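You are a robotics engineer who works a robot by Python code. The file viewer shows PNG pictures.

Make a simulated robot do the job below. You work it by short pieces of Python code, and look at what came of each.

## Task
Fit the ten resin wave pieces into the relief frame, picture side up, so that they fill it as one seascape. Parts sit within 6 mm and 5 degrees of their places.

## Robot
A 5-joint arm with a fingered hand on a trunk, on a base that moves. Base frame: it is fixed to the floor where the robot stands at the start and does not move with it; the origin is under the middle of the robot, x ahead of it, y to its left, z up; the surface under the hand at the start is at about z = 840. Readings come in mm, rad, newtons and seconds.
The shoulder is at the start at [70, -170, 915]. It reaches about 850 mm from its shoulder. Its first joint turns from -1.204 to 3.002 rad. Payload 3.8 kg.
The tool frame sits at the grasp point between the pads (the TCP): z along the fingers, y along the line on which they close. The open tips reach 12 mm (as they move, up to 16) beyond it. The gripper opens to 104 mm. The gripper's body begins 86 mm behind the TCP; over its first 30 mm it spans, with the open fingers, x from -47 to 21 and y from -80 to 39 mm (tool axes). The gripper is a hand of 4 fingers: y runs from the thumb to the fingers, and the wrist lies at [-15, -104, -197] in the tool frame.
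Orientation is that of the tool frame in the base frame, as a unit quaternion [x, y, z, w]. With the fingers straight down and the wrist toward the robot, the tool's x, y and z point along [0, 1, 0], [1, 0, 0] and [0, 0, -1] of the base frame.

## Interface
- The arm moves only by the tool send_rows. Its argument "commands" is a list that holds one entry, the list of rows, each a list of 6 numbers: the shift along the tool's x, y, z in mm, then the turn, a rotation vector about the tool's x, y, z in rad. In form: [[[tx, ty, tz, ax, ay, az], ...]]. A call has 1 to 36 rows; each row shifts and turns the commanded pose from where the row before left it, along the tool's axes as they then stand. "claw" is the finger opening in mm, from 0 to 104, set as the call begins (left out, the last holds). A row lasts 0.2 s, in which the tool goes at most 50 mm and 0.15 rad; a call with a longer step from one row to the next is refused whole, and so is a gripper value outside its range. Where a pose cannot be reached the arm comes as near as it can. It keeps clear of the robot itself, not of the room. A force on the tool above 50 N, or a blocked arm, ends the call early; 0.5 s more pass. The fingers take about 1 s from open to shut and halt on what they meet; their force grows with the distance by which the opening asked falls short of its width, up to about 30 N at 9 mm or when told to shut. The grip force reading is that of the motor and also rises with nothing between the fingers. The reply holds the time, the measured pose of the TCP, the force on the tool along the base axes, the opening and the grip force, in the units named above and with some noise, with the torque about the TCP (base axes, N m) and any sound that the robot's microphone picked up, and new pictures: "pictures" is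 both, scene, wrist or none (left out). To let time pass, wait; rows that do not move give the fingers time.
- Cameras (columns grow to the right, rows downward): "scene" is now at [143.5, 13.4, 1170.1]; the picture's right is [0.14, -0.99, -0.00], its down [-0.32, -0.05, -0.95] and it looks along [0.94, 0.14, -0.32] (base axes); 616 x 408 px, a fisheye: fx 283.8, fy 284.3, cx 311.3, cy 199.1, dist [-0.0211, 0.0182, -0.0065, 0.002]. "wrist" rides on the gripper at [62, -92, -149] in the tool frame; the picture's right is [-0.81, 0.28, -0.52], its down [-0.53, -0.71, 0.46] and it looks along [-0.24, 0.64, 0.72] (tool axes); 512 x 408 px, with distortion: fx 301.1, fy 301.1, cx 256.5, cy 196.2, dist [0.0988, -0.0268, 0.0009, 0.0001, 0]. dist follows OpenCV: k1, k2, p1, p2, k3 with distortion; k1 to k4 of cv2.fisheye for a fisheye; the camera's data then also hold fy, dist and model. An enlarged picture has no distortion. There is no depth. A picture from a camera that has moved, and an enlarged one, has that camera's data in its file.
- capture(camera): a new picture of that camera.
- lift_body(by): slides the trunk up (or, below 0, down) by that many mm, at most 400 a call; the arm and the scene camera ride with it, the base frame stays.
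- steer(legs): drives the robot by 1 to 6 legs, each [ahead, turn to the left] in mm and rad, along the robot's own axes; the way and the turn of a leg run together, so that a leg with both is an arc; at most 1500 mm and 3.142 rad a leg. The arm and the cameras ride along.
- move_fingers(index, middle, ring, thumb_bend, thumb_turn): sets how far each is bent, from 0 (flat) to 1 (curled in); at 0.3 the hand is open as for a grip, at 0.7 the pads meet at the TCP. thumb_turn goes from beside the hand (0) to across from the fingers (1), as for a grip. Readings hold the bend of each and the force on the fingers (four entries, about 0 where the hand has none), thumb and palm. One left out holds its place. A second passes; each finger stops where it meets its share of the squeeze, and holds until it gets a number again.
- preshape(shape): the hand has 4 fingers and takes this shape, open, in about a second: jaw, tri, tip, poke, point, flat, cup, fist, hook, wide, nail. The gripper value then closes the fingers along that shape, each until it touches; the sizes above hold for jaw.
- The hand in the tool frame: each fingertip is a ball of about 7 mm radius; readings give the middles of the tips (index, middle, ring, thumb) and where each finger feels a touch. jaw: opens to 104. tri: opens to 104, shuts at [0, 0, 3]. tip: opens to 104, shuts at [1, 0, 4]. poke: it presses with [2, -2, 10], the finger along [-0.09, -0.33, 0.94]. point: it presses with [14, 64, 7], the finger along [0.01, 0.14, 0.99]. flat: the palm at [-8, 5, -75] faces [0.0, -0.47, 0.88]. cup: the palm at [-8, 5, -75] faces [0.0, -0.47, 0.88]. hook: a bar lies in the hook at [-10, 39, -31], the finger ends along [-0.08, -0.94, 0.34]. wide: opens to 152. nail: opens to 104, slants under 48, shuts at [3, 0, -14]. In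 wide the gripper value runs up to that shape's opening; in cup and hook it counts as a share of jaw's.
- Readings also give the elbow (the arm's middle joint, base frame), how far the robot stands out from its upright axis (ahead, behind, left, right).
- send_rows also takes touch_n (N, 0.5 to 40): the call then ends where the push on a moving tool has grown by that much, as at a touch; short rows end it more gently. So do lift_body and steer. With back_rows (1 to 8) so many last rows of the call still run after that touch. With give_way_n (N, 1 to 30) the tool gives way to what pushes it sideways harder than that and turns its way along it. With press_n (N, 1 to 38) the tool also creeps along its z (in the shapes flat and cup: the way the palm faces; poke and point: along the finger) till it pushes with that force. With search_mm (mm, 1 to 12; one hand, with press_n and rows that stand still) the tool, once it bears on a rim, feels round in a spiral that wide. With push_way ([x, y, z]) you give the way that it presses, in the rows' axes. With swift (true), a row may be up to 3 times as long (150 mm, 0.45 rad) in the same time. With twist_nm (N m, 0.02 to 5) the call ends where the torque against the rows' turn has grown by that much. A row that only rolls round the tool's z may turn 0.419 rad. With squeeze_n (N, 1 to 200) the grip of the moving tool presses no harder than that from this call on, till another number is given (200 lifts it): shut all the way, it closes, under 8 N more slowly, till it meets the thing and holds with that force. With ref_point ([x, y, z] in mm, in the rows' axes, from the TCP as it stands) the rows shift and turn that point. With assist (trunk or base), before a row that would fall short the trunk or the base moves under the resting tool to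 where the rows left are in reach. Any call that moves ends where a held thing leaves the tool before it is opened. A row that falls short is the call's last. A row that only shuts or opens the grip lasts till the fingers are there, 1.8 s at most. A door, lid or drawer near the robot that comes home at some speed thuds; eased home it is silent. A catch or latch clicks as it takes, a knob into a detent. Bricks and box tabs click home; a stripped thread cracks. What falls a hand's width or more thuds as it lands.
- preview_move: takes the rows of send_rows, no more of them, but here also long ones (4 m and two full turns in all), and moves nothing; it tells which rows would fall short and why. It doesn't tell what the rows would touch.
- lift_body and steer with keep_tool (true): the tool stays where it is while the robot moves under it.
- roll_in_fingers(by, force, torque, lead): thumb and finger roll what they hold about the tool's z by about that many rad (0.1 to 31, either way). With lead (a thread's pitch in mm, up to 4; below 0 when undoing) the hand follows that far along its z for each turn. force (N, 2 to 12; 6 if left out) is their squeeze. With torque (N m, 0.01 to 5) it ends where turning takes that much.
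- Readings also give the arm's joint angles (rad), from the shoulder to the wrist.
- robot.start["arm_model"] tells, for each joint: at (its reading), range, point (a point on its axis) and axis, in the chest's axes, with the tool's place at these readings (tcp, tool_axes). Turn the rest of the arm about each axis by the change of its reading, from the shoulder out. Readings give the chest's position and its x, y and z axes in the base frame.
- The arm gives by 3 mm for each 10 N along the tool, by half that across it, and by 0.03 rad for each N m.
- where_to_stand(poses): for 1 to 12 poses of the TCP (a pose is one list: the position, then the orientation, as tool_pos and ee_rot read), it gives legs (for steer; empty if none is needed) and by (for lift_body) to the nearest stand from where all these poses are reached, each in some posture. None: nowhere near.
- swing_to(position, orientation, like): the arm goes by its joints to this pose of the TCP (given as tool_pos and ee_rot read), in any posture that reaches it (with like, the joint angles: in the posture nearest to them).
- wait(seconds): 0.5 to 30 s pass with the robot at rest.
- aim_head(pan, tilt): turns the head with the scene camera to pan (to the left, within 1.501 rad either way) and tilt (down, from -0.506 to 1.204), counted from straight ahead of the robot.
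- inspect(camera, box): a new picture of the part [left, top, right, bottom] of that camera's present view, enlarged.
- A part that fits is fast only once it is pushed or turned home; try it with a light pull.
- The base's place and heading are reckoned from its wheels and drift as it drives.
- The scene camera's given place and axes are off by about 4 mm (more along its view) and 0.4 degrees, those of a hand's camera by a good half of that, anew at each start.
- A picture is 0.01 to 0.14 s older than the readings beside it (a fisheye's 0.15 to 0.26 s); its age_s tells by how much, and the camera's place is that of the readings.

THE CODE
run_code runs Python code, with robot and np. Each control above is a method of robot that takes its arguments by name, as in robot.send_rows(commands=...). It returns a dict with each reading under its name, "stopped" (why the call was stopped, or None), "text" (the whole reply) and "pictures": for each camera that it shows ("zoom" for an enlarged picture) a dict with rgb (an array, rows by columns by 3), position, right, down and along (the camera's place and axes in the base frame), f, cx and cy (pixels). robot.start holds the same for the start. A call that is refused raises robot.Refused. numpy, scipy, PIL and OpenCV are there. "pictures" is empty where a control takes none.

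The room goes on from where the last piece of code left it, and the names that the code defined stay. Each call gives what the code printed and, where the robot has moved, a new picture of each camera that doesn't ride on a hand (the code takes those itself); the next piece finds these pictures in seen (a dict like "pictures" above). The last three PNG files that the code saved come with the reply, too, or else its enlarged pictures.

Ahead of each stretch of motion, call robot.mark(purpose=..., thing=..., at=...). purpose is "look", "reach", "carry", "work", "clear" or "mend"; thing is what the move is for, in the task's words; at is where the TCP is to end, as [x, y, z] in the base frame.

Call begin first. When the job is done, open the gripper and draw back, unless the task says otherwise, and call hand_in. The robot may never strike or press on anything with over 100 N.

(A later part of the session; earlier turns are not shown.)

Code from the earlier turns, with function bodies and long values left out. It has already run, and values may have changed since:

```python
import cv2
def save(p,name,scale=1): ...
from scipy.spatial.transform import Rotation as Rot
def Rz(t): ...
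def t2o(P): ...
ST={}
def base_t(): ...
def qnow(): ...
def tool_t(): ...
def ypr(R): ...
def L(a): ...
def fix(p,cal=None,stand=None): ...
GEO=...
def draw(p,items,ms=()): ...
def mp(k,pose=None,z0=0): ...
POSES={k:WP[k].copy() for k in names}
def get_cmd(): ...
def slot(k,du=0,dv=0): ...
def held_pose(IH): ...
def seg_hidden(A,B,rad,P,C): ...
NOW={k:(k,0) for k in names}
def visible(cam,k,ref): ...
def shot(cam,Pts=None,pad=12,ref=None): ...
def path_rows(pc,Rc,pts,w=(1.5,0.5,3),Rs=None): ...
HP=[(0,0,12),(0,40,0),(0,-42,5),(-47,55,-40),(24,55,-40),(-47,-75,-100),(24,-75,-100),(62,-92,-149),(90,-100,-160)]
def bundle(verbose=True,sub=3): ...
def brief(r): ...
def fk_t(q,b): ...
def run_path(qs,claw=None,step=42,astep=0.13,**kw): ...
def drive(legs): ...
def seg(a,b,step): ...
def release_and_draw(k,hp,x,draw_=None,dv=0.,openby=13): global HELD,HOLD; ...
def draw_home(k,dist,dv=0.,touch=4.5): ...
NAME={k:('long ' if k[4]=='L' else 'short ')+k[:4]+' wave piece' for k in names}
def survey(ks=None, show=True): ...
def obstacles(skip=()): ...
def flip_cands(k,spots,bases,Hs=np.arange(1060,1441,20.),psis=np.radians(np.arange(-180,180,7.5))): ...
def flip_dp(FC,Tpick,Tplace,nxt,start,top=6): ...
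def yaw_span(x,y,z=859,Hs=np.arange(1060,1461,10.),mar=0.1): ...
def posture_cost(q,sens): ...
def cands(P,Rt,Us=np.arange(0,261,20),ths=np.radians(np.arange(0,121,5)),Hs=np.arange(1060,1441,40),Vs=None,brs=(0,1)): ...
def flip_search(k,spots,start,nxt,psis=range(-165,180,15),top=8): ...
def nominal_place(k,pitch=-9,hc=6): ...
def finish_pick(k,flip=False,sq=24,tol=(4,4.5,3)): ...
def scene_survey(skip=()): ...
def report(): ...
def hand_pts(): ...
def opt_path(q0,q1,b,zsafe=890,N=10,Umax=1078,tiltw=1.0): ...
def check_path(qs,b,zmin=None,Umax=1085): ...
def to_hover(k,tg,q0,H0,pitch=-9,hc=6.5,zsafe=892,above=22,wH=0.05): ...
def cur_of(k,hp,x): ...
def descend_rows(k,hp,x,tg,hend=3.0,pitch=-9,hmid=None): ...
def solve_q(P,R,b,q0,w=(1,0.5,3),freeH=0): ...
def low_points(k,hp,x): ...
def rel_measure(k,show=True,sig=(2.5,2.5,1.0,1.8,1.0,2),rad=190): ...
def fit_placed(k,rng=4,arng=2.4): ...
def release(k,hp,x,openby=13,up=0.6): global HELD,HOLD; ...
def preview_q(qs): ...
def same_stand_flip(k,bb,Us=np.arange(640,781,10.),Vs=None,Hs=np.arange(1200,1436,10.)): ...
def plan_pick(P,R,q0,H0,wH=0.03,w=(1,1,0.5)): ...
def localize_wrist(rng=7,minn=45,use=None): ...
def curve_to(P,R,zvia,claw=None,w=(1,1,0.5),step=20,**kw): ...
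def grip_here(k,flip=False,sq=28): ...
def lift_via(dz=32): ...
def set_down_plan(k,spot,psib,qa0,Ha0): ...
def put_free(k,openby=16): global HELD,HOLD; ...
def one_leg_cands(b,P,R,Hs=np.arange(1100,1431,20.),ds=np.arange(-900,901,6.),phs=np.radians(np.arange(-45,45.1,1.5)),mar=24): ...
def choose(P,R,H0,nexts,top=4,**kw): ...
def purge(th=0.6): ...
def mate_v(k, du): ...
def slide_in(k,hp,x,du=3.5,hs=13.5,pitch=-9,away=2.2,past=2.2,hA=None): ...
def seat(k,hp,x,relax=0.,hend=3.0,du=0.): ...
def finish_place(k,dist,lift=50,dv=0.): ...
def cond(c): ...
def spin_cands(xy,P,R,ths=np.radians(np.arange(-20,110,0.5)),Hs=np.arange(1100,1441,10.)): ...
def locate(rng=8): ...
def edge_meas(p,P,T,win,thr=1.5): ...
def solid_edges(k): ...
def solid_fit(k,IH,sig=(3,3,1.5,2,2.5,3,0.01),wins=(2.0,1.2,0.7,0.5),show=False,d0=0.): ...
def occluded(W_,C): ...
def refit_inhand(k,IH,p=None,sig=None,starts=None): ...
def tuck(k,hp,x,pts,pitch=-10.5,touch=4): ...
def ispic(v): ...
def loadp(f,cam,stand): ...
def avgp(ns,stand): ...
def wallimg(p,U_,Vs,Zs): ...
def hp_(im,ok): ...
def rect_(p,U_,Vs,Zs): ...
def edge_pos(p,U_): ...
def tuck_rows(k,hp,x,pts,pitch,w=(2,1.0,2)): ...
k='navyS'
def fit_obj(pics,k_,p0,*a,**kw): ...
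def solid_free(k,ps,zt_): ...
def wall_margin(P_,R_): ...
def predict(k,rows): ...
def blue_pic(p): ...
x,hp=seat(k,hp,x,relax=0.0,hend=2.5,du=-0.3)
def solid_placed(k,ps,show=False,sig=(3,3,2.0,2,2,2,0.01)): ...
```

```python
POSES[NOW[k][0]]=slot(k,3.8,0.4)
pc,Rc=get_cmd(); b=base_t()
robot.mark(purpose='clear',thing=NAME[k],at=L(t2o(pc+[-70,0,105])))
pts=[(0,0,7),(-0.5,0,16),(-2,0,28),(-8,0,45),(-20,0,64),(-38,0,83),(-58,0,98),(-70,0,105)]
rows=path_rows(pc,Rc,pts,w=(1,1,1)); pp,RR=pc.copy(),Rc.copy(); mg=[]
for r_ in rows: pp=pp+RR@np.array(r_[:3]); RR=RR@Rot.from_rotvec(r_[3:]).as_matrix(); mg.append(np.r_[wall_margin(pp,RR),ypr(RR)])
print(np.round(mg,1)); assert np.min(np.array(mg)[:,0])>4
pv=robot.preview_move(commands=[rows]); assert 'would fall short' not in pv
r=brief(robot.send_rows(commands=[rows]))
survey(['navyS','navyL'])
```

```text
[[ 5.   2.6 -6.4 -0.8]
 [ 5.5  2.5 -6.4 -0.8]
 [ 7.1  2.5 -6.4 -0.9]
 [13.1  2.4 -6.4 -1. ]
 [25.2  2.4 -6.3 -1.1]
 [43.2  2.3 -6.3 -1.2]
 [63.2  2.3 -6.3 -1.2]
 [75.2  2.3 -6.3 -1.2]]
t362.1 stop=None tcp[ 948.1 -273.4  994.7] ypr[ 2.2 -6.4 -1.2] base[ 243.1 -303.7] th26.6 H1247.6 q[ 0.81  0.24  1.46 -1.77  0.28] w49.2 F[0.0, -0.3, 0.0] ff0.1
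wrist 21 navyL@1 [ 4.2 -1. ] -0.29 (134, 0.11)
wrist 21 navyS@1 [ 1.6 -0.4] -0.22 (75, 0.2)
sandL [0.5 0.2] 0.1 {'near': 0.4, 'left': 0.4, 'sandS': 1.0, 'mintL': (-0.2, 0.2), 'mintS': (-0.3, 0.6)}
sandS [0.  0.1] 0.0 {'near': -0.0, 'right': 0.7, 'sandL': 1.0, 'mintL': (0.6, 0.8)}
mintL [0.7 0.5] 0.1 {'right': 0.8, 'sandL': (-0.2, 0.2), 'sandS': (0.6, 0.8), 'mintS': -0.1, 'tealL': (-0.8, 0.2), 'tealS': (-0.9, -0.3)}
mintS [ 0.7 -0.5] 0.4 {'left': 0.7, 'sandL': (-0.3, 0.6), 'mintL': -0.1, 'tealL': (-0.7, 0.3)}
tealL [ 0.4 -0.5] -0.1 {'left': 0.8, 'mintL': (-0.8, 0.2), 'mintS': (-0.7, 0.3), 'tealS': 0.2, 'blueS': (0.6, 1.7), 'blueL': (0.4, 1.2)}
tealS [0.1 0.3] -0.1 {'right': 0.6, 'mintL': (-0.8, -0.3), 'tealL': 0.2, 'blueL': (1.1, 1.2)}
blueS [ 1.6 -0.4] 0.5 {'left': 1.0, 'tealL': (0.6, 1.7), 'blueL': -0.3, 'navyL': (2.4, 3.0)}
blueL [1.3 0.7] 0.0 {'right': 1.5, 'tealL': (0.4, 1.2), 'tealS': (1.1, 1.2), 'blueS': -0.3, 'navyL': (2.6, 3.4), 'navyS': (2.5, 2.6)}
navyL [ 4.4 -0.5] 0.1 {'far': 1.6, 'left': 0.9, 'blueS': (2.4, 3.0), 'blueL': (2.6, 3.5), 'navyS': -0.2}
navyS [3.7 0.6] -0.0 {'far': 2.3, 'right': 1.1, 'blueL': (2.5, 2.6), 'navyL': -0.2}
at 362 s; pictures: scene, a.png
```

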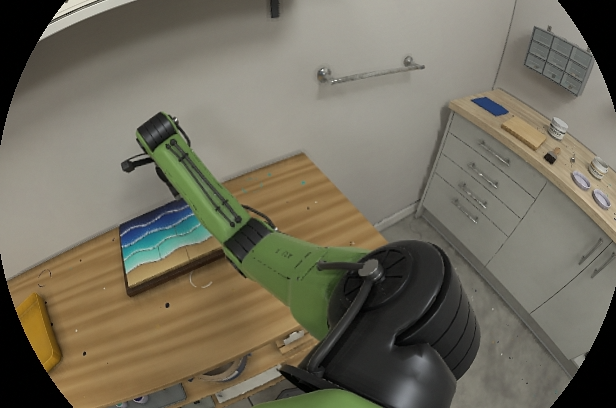

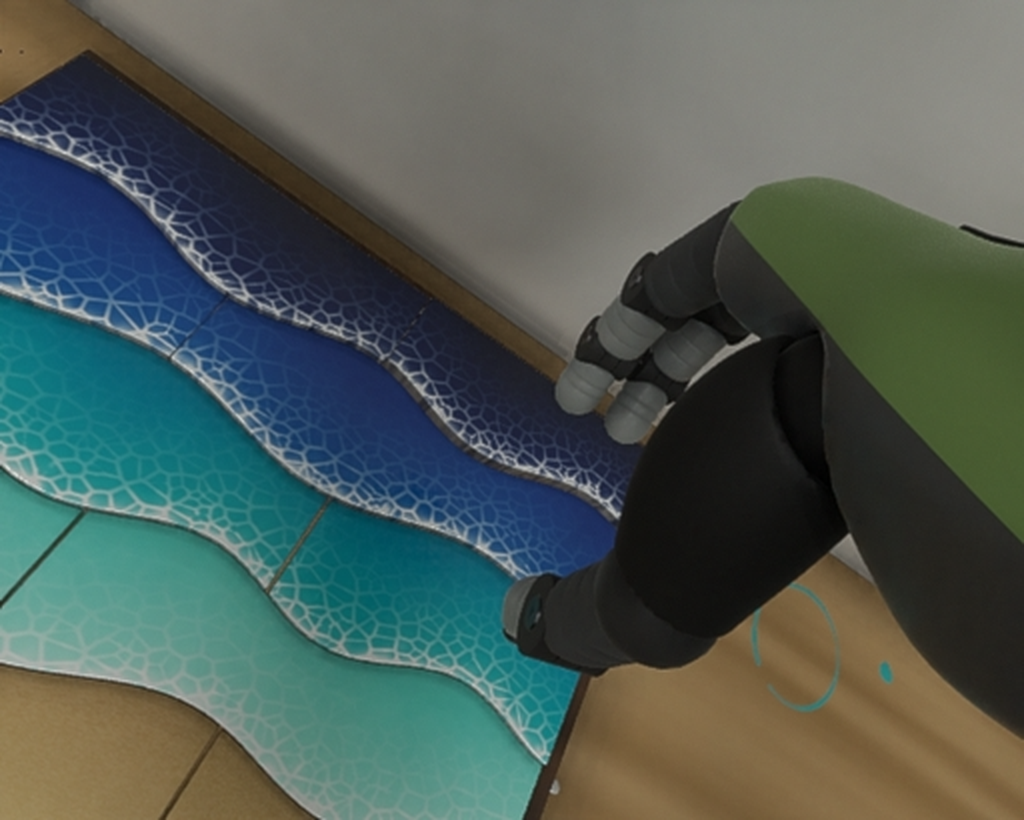

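```python
b=base_t(); q0=qnow(); best=[]; cam=fix(shot('scene'))['position']; Pall=np.concatenate([mp(j,POSES[NOW[j][0]],GEO['floor'])[::6] for j in NOW])
import itertools
for qq in itertools.product(np.arange(-0.1,0.85,0.15),np.arange(0.24,1.2,0.16),np.arange(1.4,2.25,0.2),(-1.8,-1.5,-1.2),(0.28,0.7)):
    q=np.array(qq); p_,R_,J=fk_t(q,b); pts=p_+np.array(HP)@R_.T
    if pts[:,2].min()<985 or pts[:,0].max()>900 or J[2,2]<990 or R_[2,2]>-0.85: continue
    m=np.zeros(len(Pall),bool)
    for A_,B_,rad in ((J[1],J[2],75),(J[2],J[3],58),(J[3],p_+R_@[-10,-20,-80],58),(p_+R_@[0,0,-70],p_,55),(p_+R_@[0,-92,-149],p_+R_@[65,-92,-149],30)): m|=seg_hidden(A_,B_,rad,Pall,cam)
    best.append((m.mean()*6+np.abs(q-q0).max(),m.mean(),q,p_))
best.sort(key=lambda a:a[0])
for a in best[:5]: print(round(a[0],2),round(a[1],2),a[2].round(2),a[3].round(0))
qe=best[0][2]; qs=opt_path(q0,qe,b,zsafe=965,N=8,Umax=1020); check_path(qs,b,955,Umax=1030)
print(np.array([np.r_[fk_t(q,b)[0],fk_t(q,b)[2][2]] for q in qs]).round(0))
```

```text
1.12 0.06 [ 0.2   0.72  2.2  -1.8   0.28] [ 845. -474.  996.]
path: lowest 975, farthest 1006, tilt 31
[[ 947. -272.  994.  649. -379. 1042.]
 [ 940. -296.  991.  641. -398. 1029.]
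 [ 933. -320.  989.  632. -417. 1017.]
 [ 923. -343.  988.  622. -438. 1007.]
 [ 913. -366.  987.  612. -461. 1000.]
 [ 901. -389.  987.  601. -484.  994.]
 [ 888. -412.  988.  589. -509.  991.]
 [ 875. -433.  990.  577. -535.  992.]
 [ 860. -454.  992.  564. -561.  996.]
 [ 845. -474.  996.  552. -588. 1003.]]
at 362 s; pictures: none, as the robot has not moved
```

```python
robot.mark(purpose='clear',thing='relief frame',at=L(t2o(fk_t(qe,b)[0])))
run_path(qs,claw=100.0)
scene_survey(); bundle(False); report()
refs=shot('scene'); print({j:visible('scene',j,refs)[1].mean().round(2) for j in NOW})
Pall=np.concatenate([mp(j,POSES[NOW[j][0]],GEO['floor']) for j in NOW])
p=shot('scene',Pall,pad=12); im1=cv2.resize(p['rgb'],(980,980),interpolation=cv2.INTER_CUBIC)
im2=cv2.resize(draw(p,[(j,POSES[NOW[j][0]],GEO['floor']) for j in NOW]),(980,980),interpolation=cv2.INTER_CUBIC)
save(np.concatenate([im1,im2],1),'a.png')
save(cv2.resize(shot('wrist')['rgb'],None,fx=2,fy=2,interpolation=cv2.INTER_CUBIC),'b.png')
```

```text
t364.1 stop=None tcp[ 845.2 -473.5  997. ] ypr[  6.8   8.3 -29.5] base[ 242.4 -303.5] th26.6 H1247.6 q[ 0.2   0.72  2.2  -1.8   0.28] w94.1 F[0.0, 0.3, 0.2] ff0.1
scene 21 sandL@1 [-0.2  0.5] -0.02 (144, 0.09)
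scene 21 sandS@1 [0.2 0.3] 0.05 (121, 0.07)
scene 21 mintL@2 [-0.4  0.7] -0.06 (137, 0.07)
scene 21 mintS@2 [-0.5  0.7] -0.4 (117, 0.12)
scene 21 tealL@2 [0.6 1.4] 0.28 (159, 0.13)
scene 21 tealS@2 [0.6 1.8] 0.16 (83, 0.11)
scene 21 blueS@2 [-0.5  1.3] -0.06 (100, 0.18)
scene 21 blueL@1 [-0.1  1.4] 0.07 (140, 0.18)
scene 21 navyL@1 [-2.4  1.2] 0.22 (149, 0.2)
scene 21 navyS@1 [0.3 1. ] -0.04 (131, 0.23)
sandL [0.4 0.1] 0.1 {'near': 0.3, 'left': 0.4, 'sandS': 1.2, 'mintL': (-0.2, 0.2), 'mintS': (0.0, 0.2)}
sandS [ 0.1 -0.1] 0.1 {'near': 0.0, 'right': 0.5, 'sandL': 1.2, 'mintL': (0.3, 0.8)}
mintL [0.5 0.6] 0.1 {'right': 0.9, 'sandL': (-0.2, 0.2), 'sandS': (0.3, 0.8), 'mintS': -0.0, 'tealL': (0.2, 0.9), 'tealS': (-0.2, 0.3)}
mintS [ 0.5 -0.4] -0.1 {'left': 0.7, 'sandL': (-0.0, 0.2), 'mintL': -0.0, 'tealL': (0.4, 0.7)}
tealL [1. 0.] -0.0 {'left': 0.3, 'mintL': (0.2, 0.9), 'mintS': (0.4, 0.7), 'tealS': 0.1, 'blueS': (0.0, 0.8), 'blueL': (-0.2, 0.3)}
tealS [0.7 0.9] -0.1 {'right': 1.2, 'mintL': (-0.2, 0.3), 'tealL': 0.1, 'blueL': (0.3, 0.5)}
blueS [1.3 0.1] 0.4 {'left': 0.4, 'tealL': (-0.0, 0.8), 'blueL': 0.1, 'navyL': (0.9, 1.2)}
blueL [1.1 0.9] -0.0 {'right': 1.6, 'tealL': (-0.2, 0.3), 'tealS': (0.3, 0.5), 'blueS': 0.1, 'navyL': (1.1, 2.1), 'navyS': (2.6, 2.7)}
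navyL [ 2.6 -0.1] 0.3 {'far': 2.9, 'left': 0.5, 'blueS': (0.9, 1.2), 'blueL': (1.1, 2.2), 'navyS': -0.2}
navyS [3.7 0.9] -0.1 {'far': 2.2, 'right': 1.3, 'blueL': (2.6, 2.7), 'navyL': -0.2}
{'sandL': np.float64(1.0), 'sandS': np.float64(0.98), 'mintL': np.float64(0.83), 'mintS': np.float64(1.0), 'tealL': np.float64(1.0), 'tealS': np.float64(0.67), 'blueS': np.float64(1.0), 'blueL': np.float64(0.81), 'navyL': np.float64(1.0), 'navyS': np.float64(1.0)}
at 364 s; pictures: scene, a.png, b.png
```

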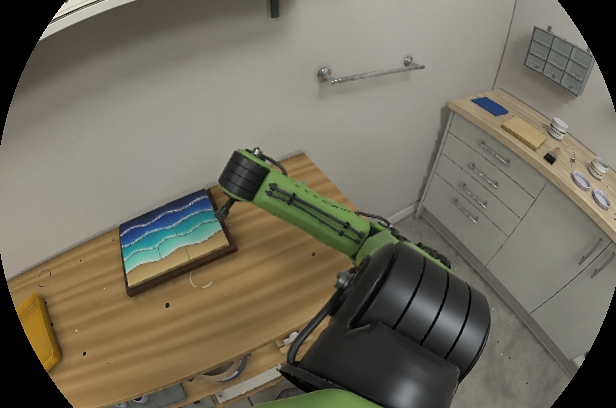

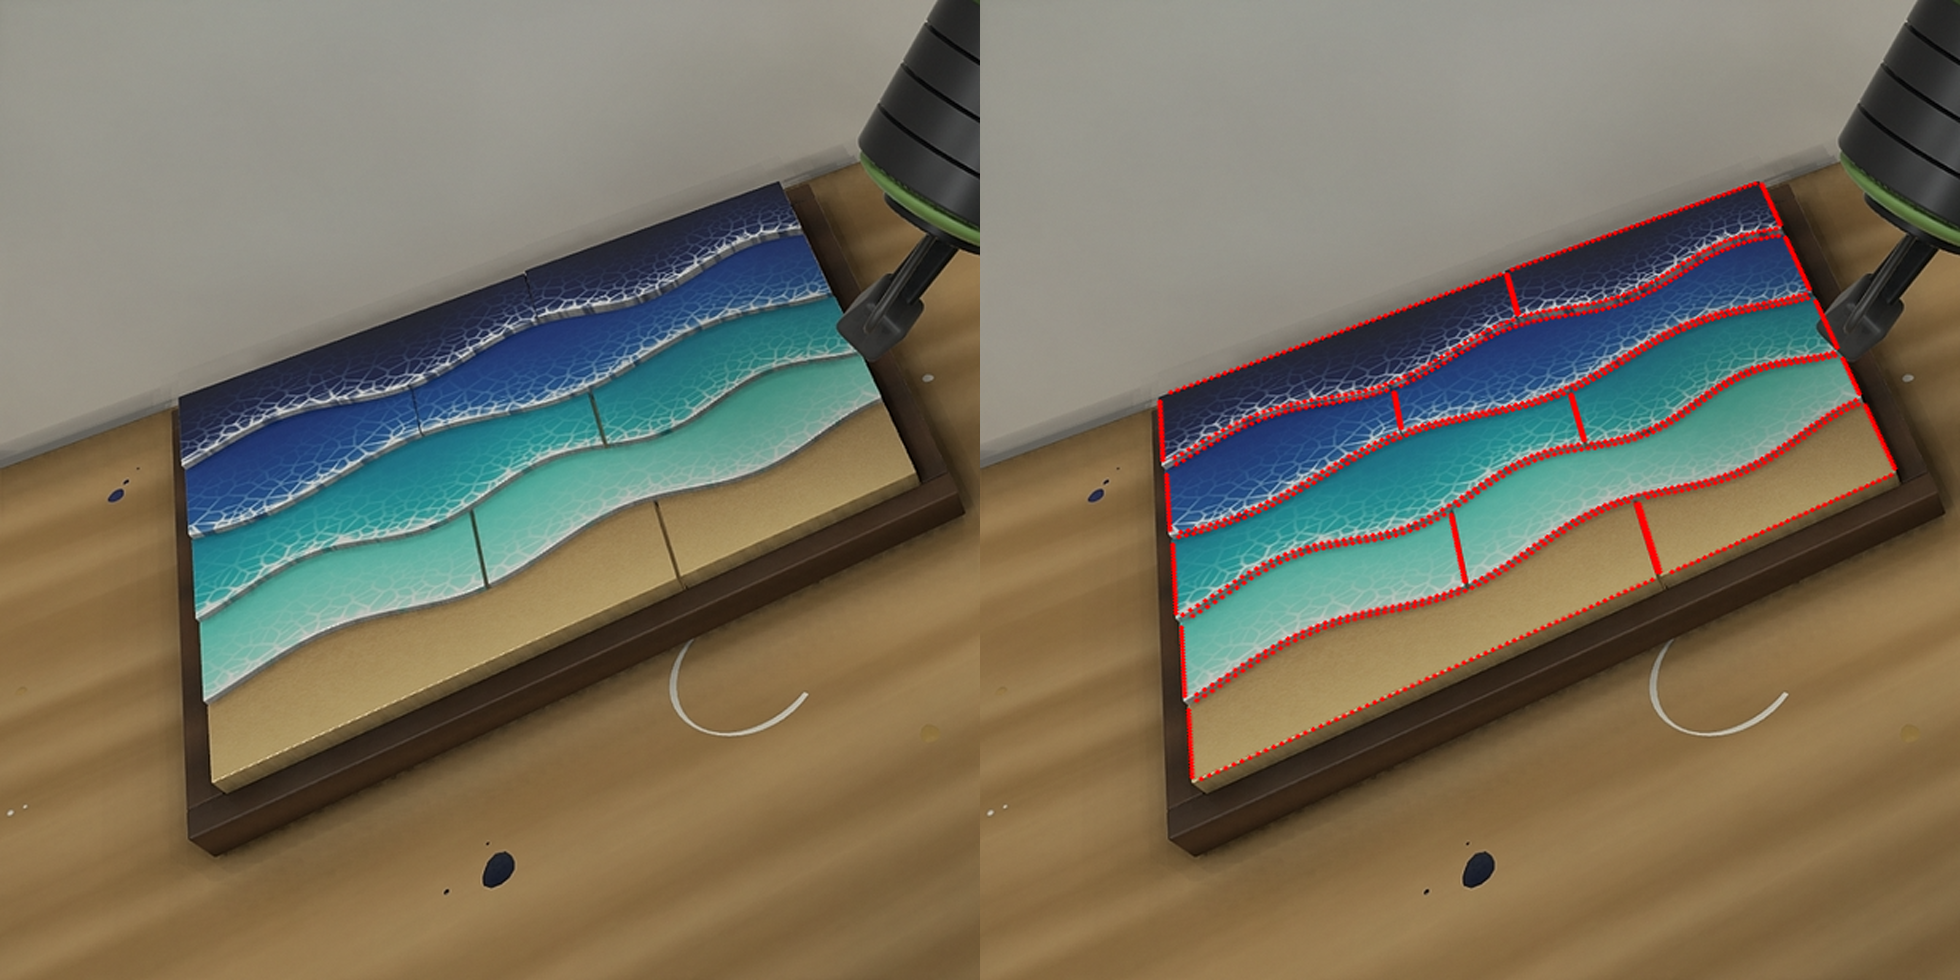

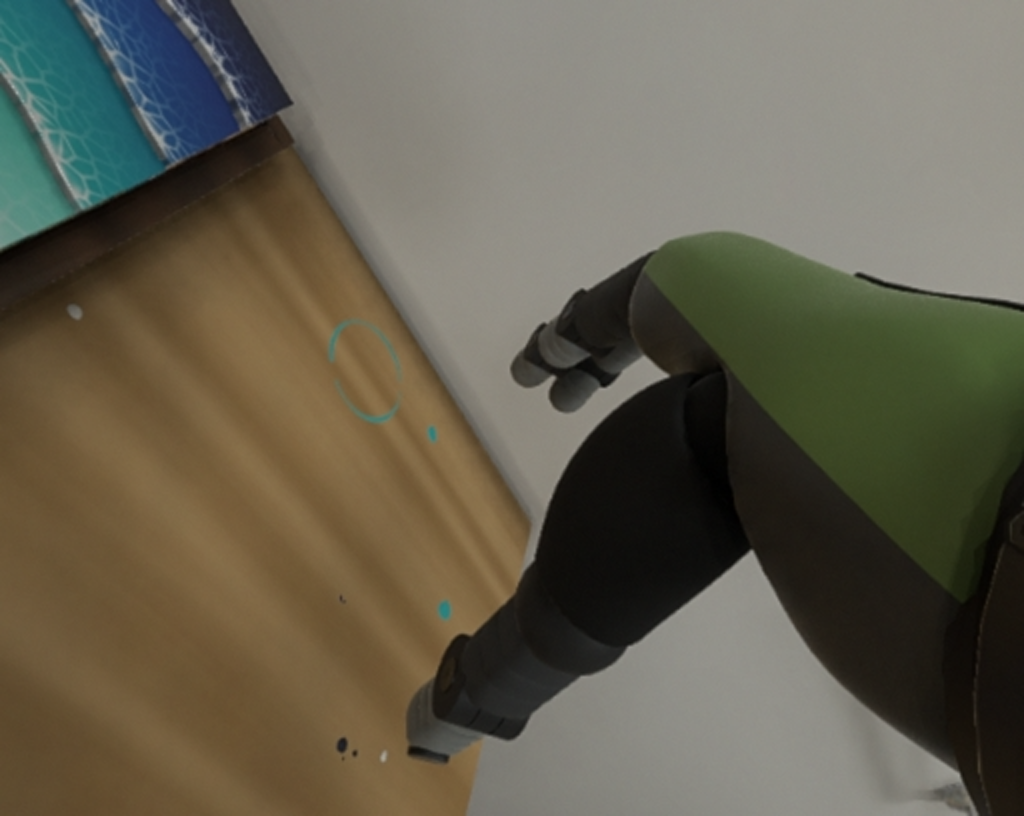

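Request:
hand_in()

```text
Handed in.
```

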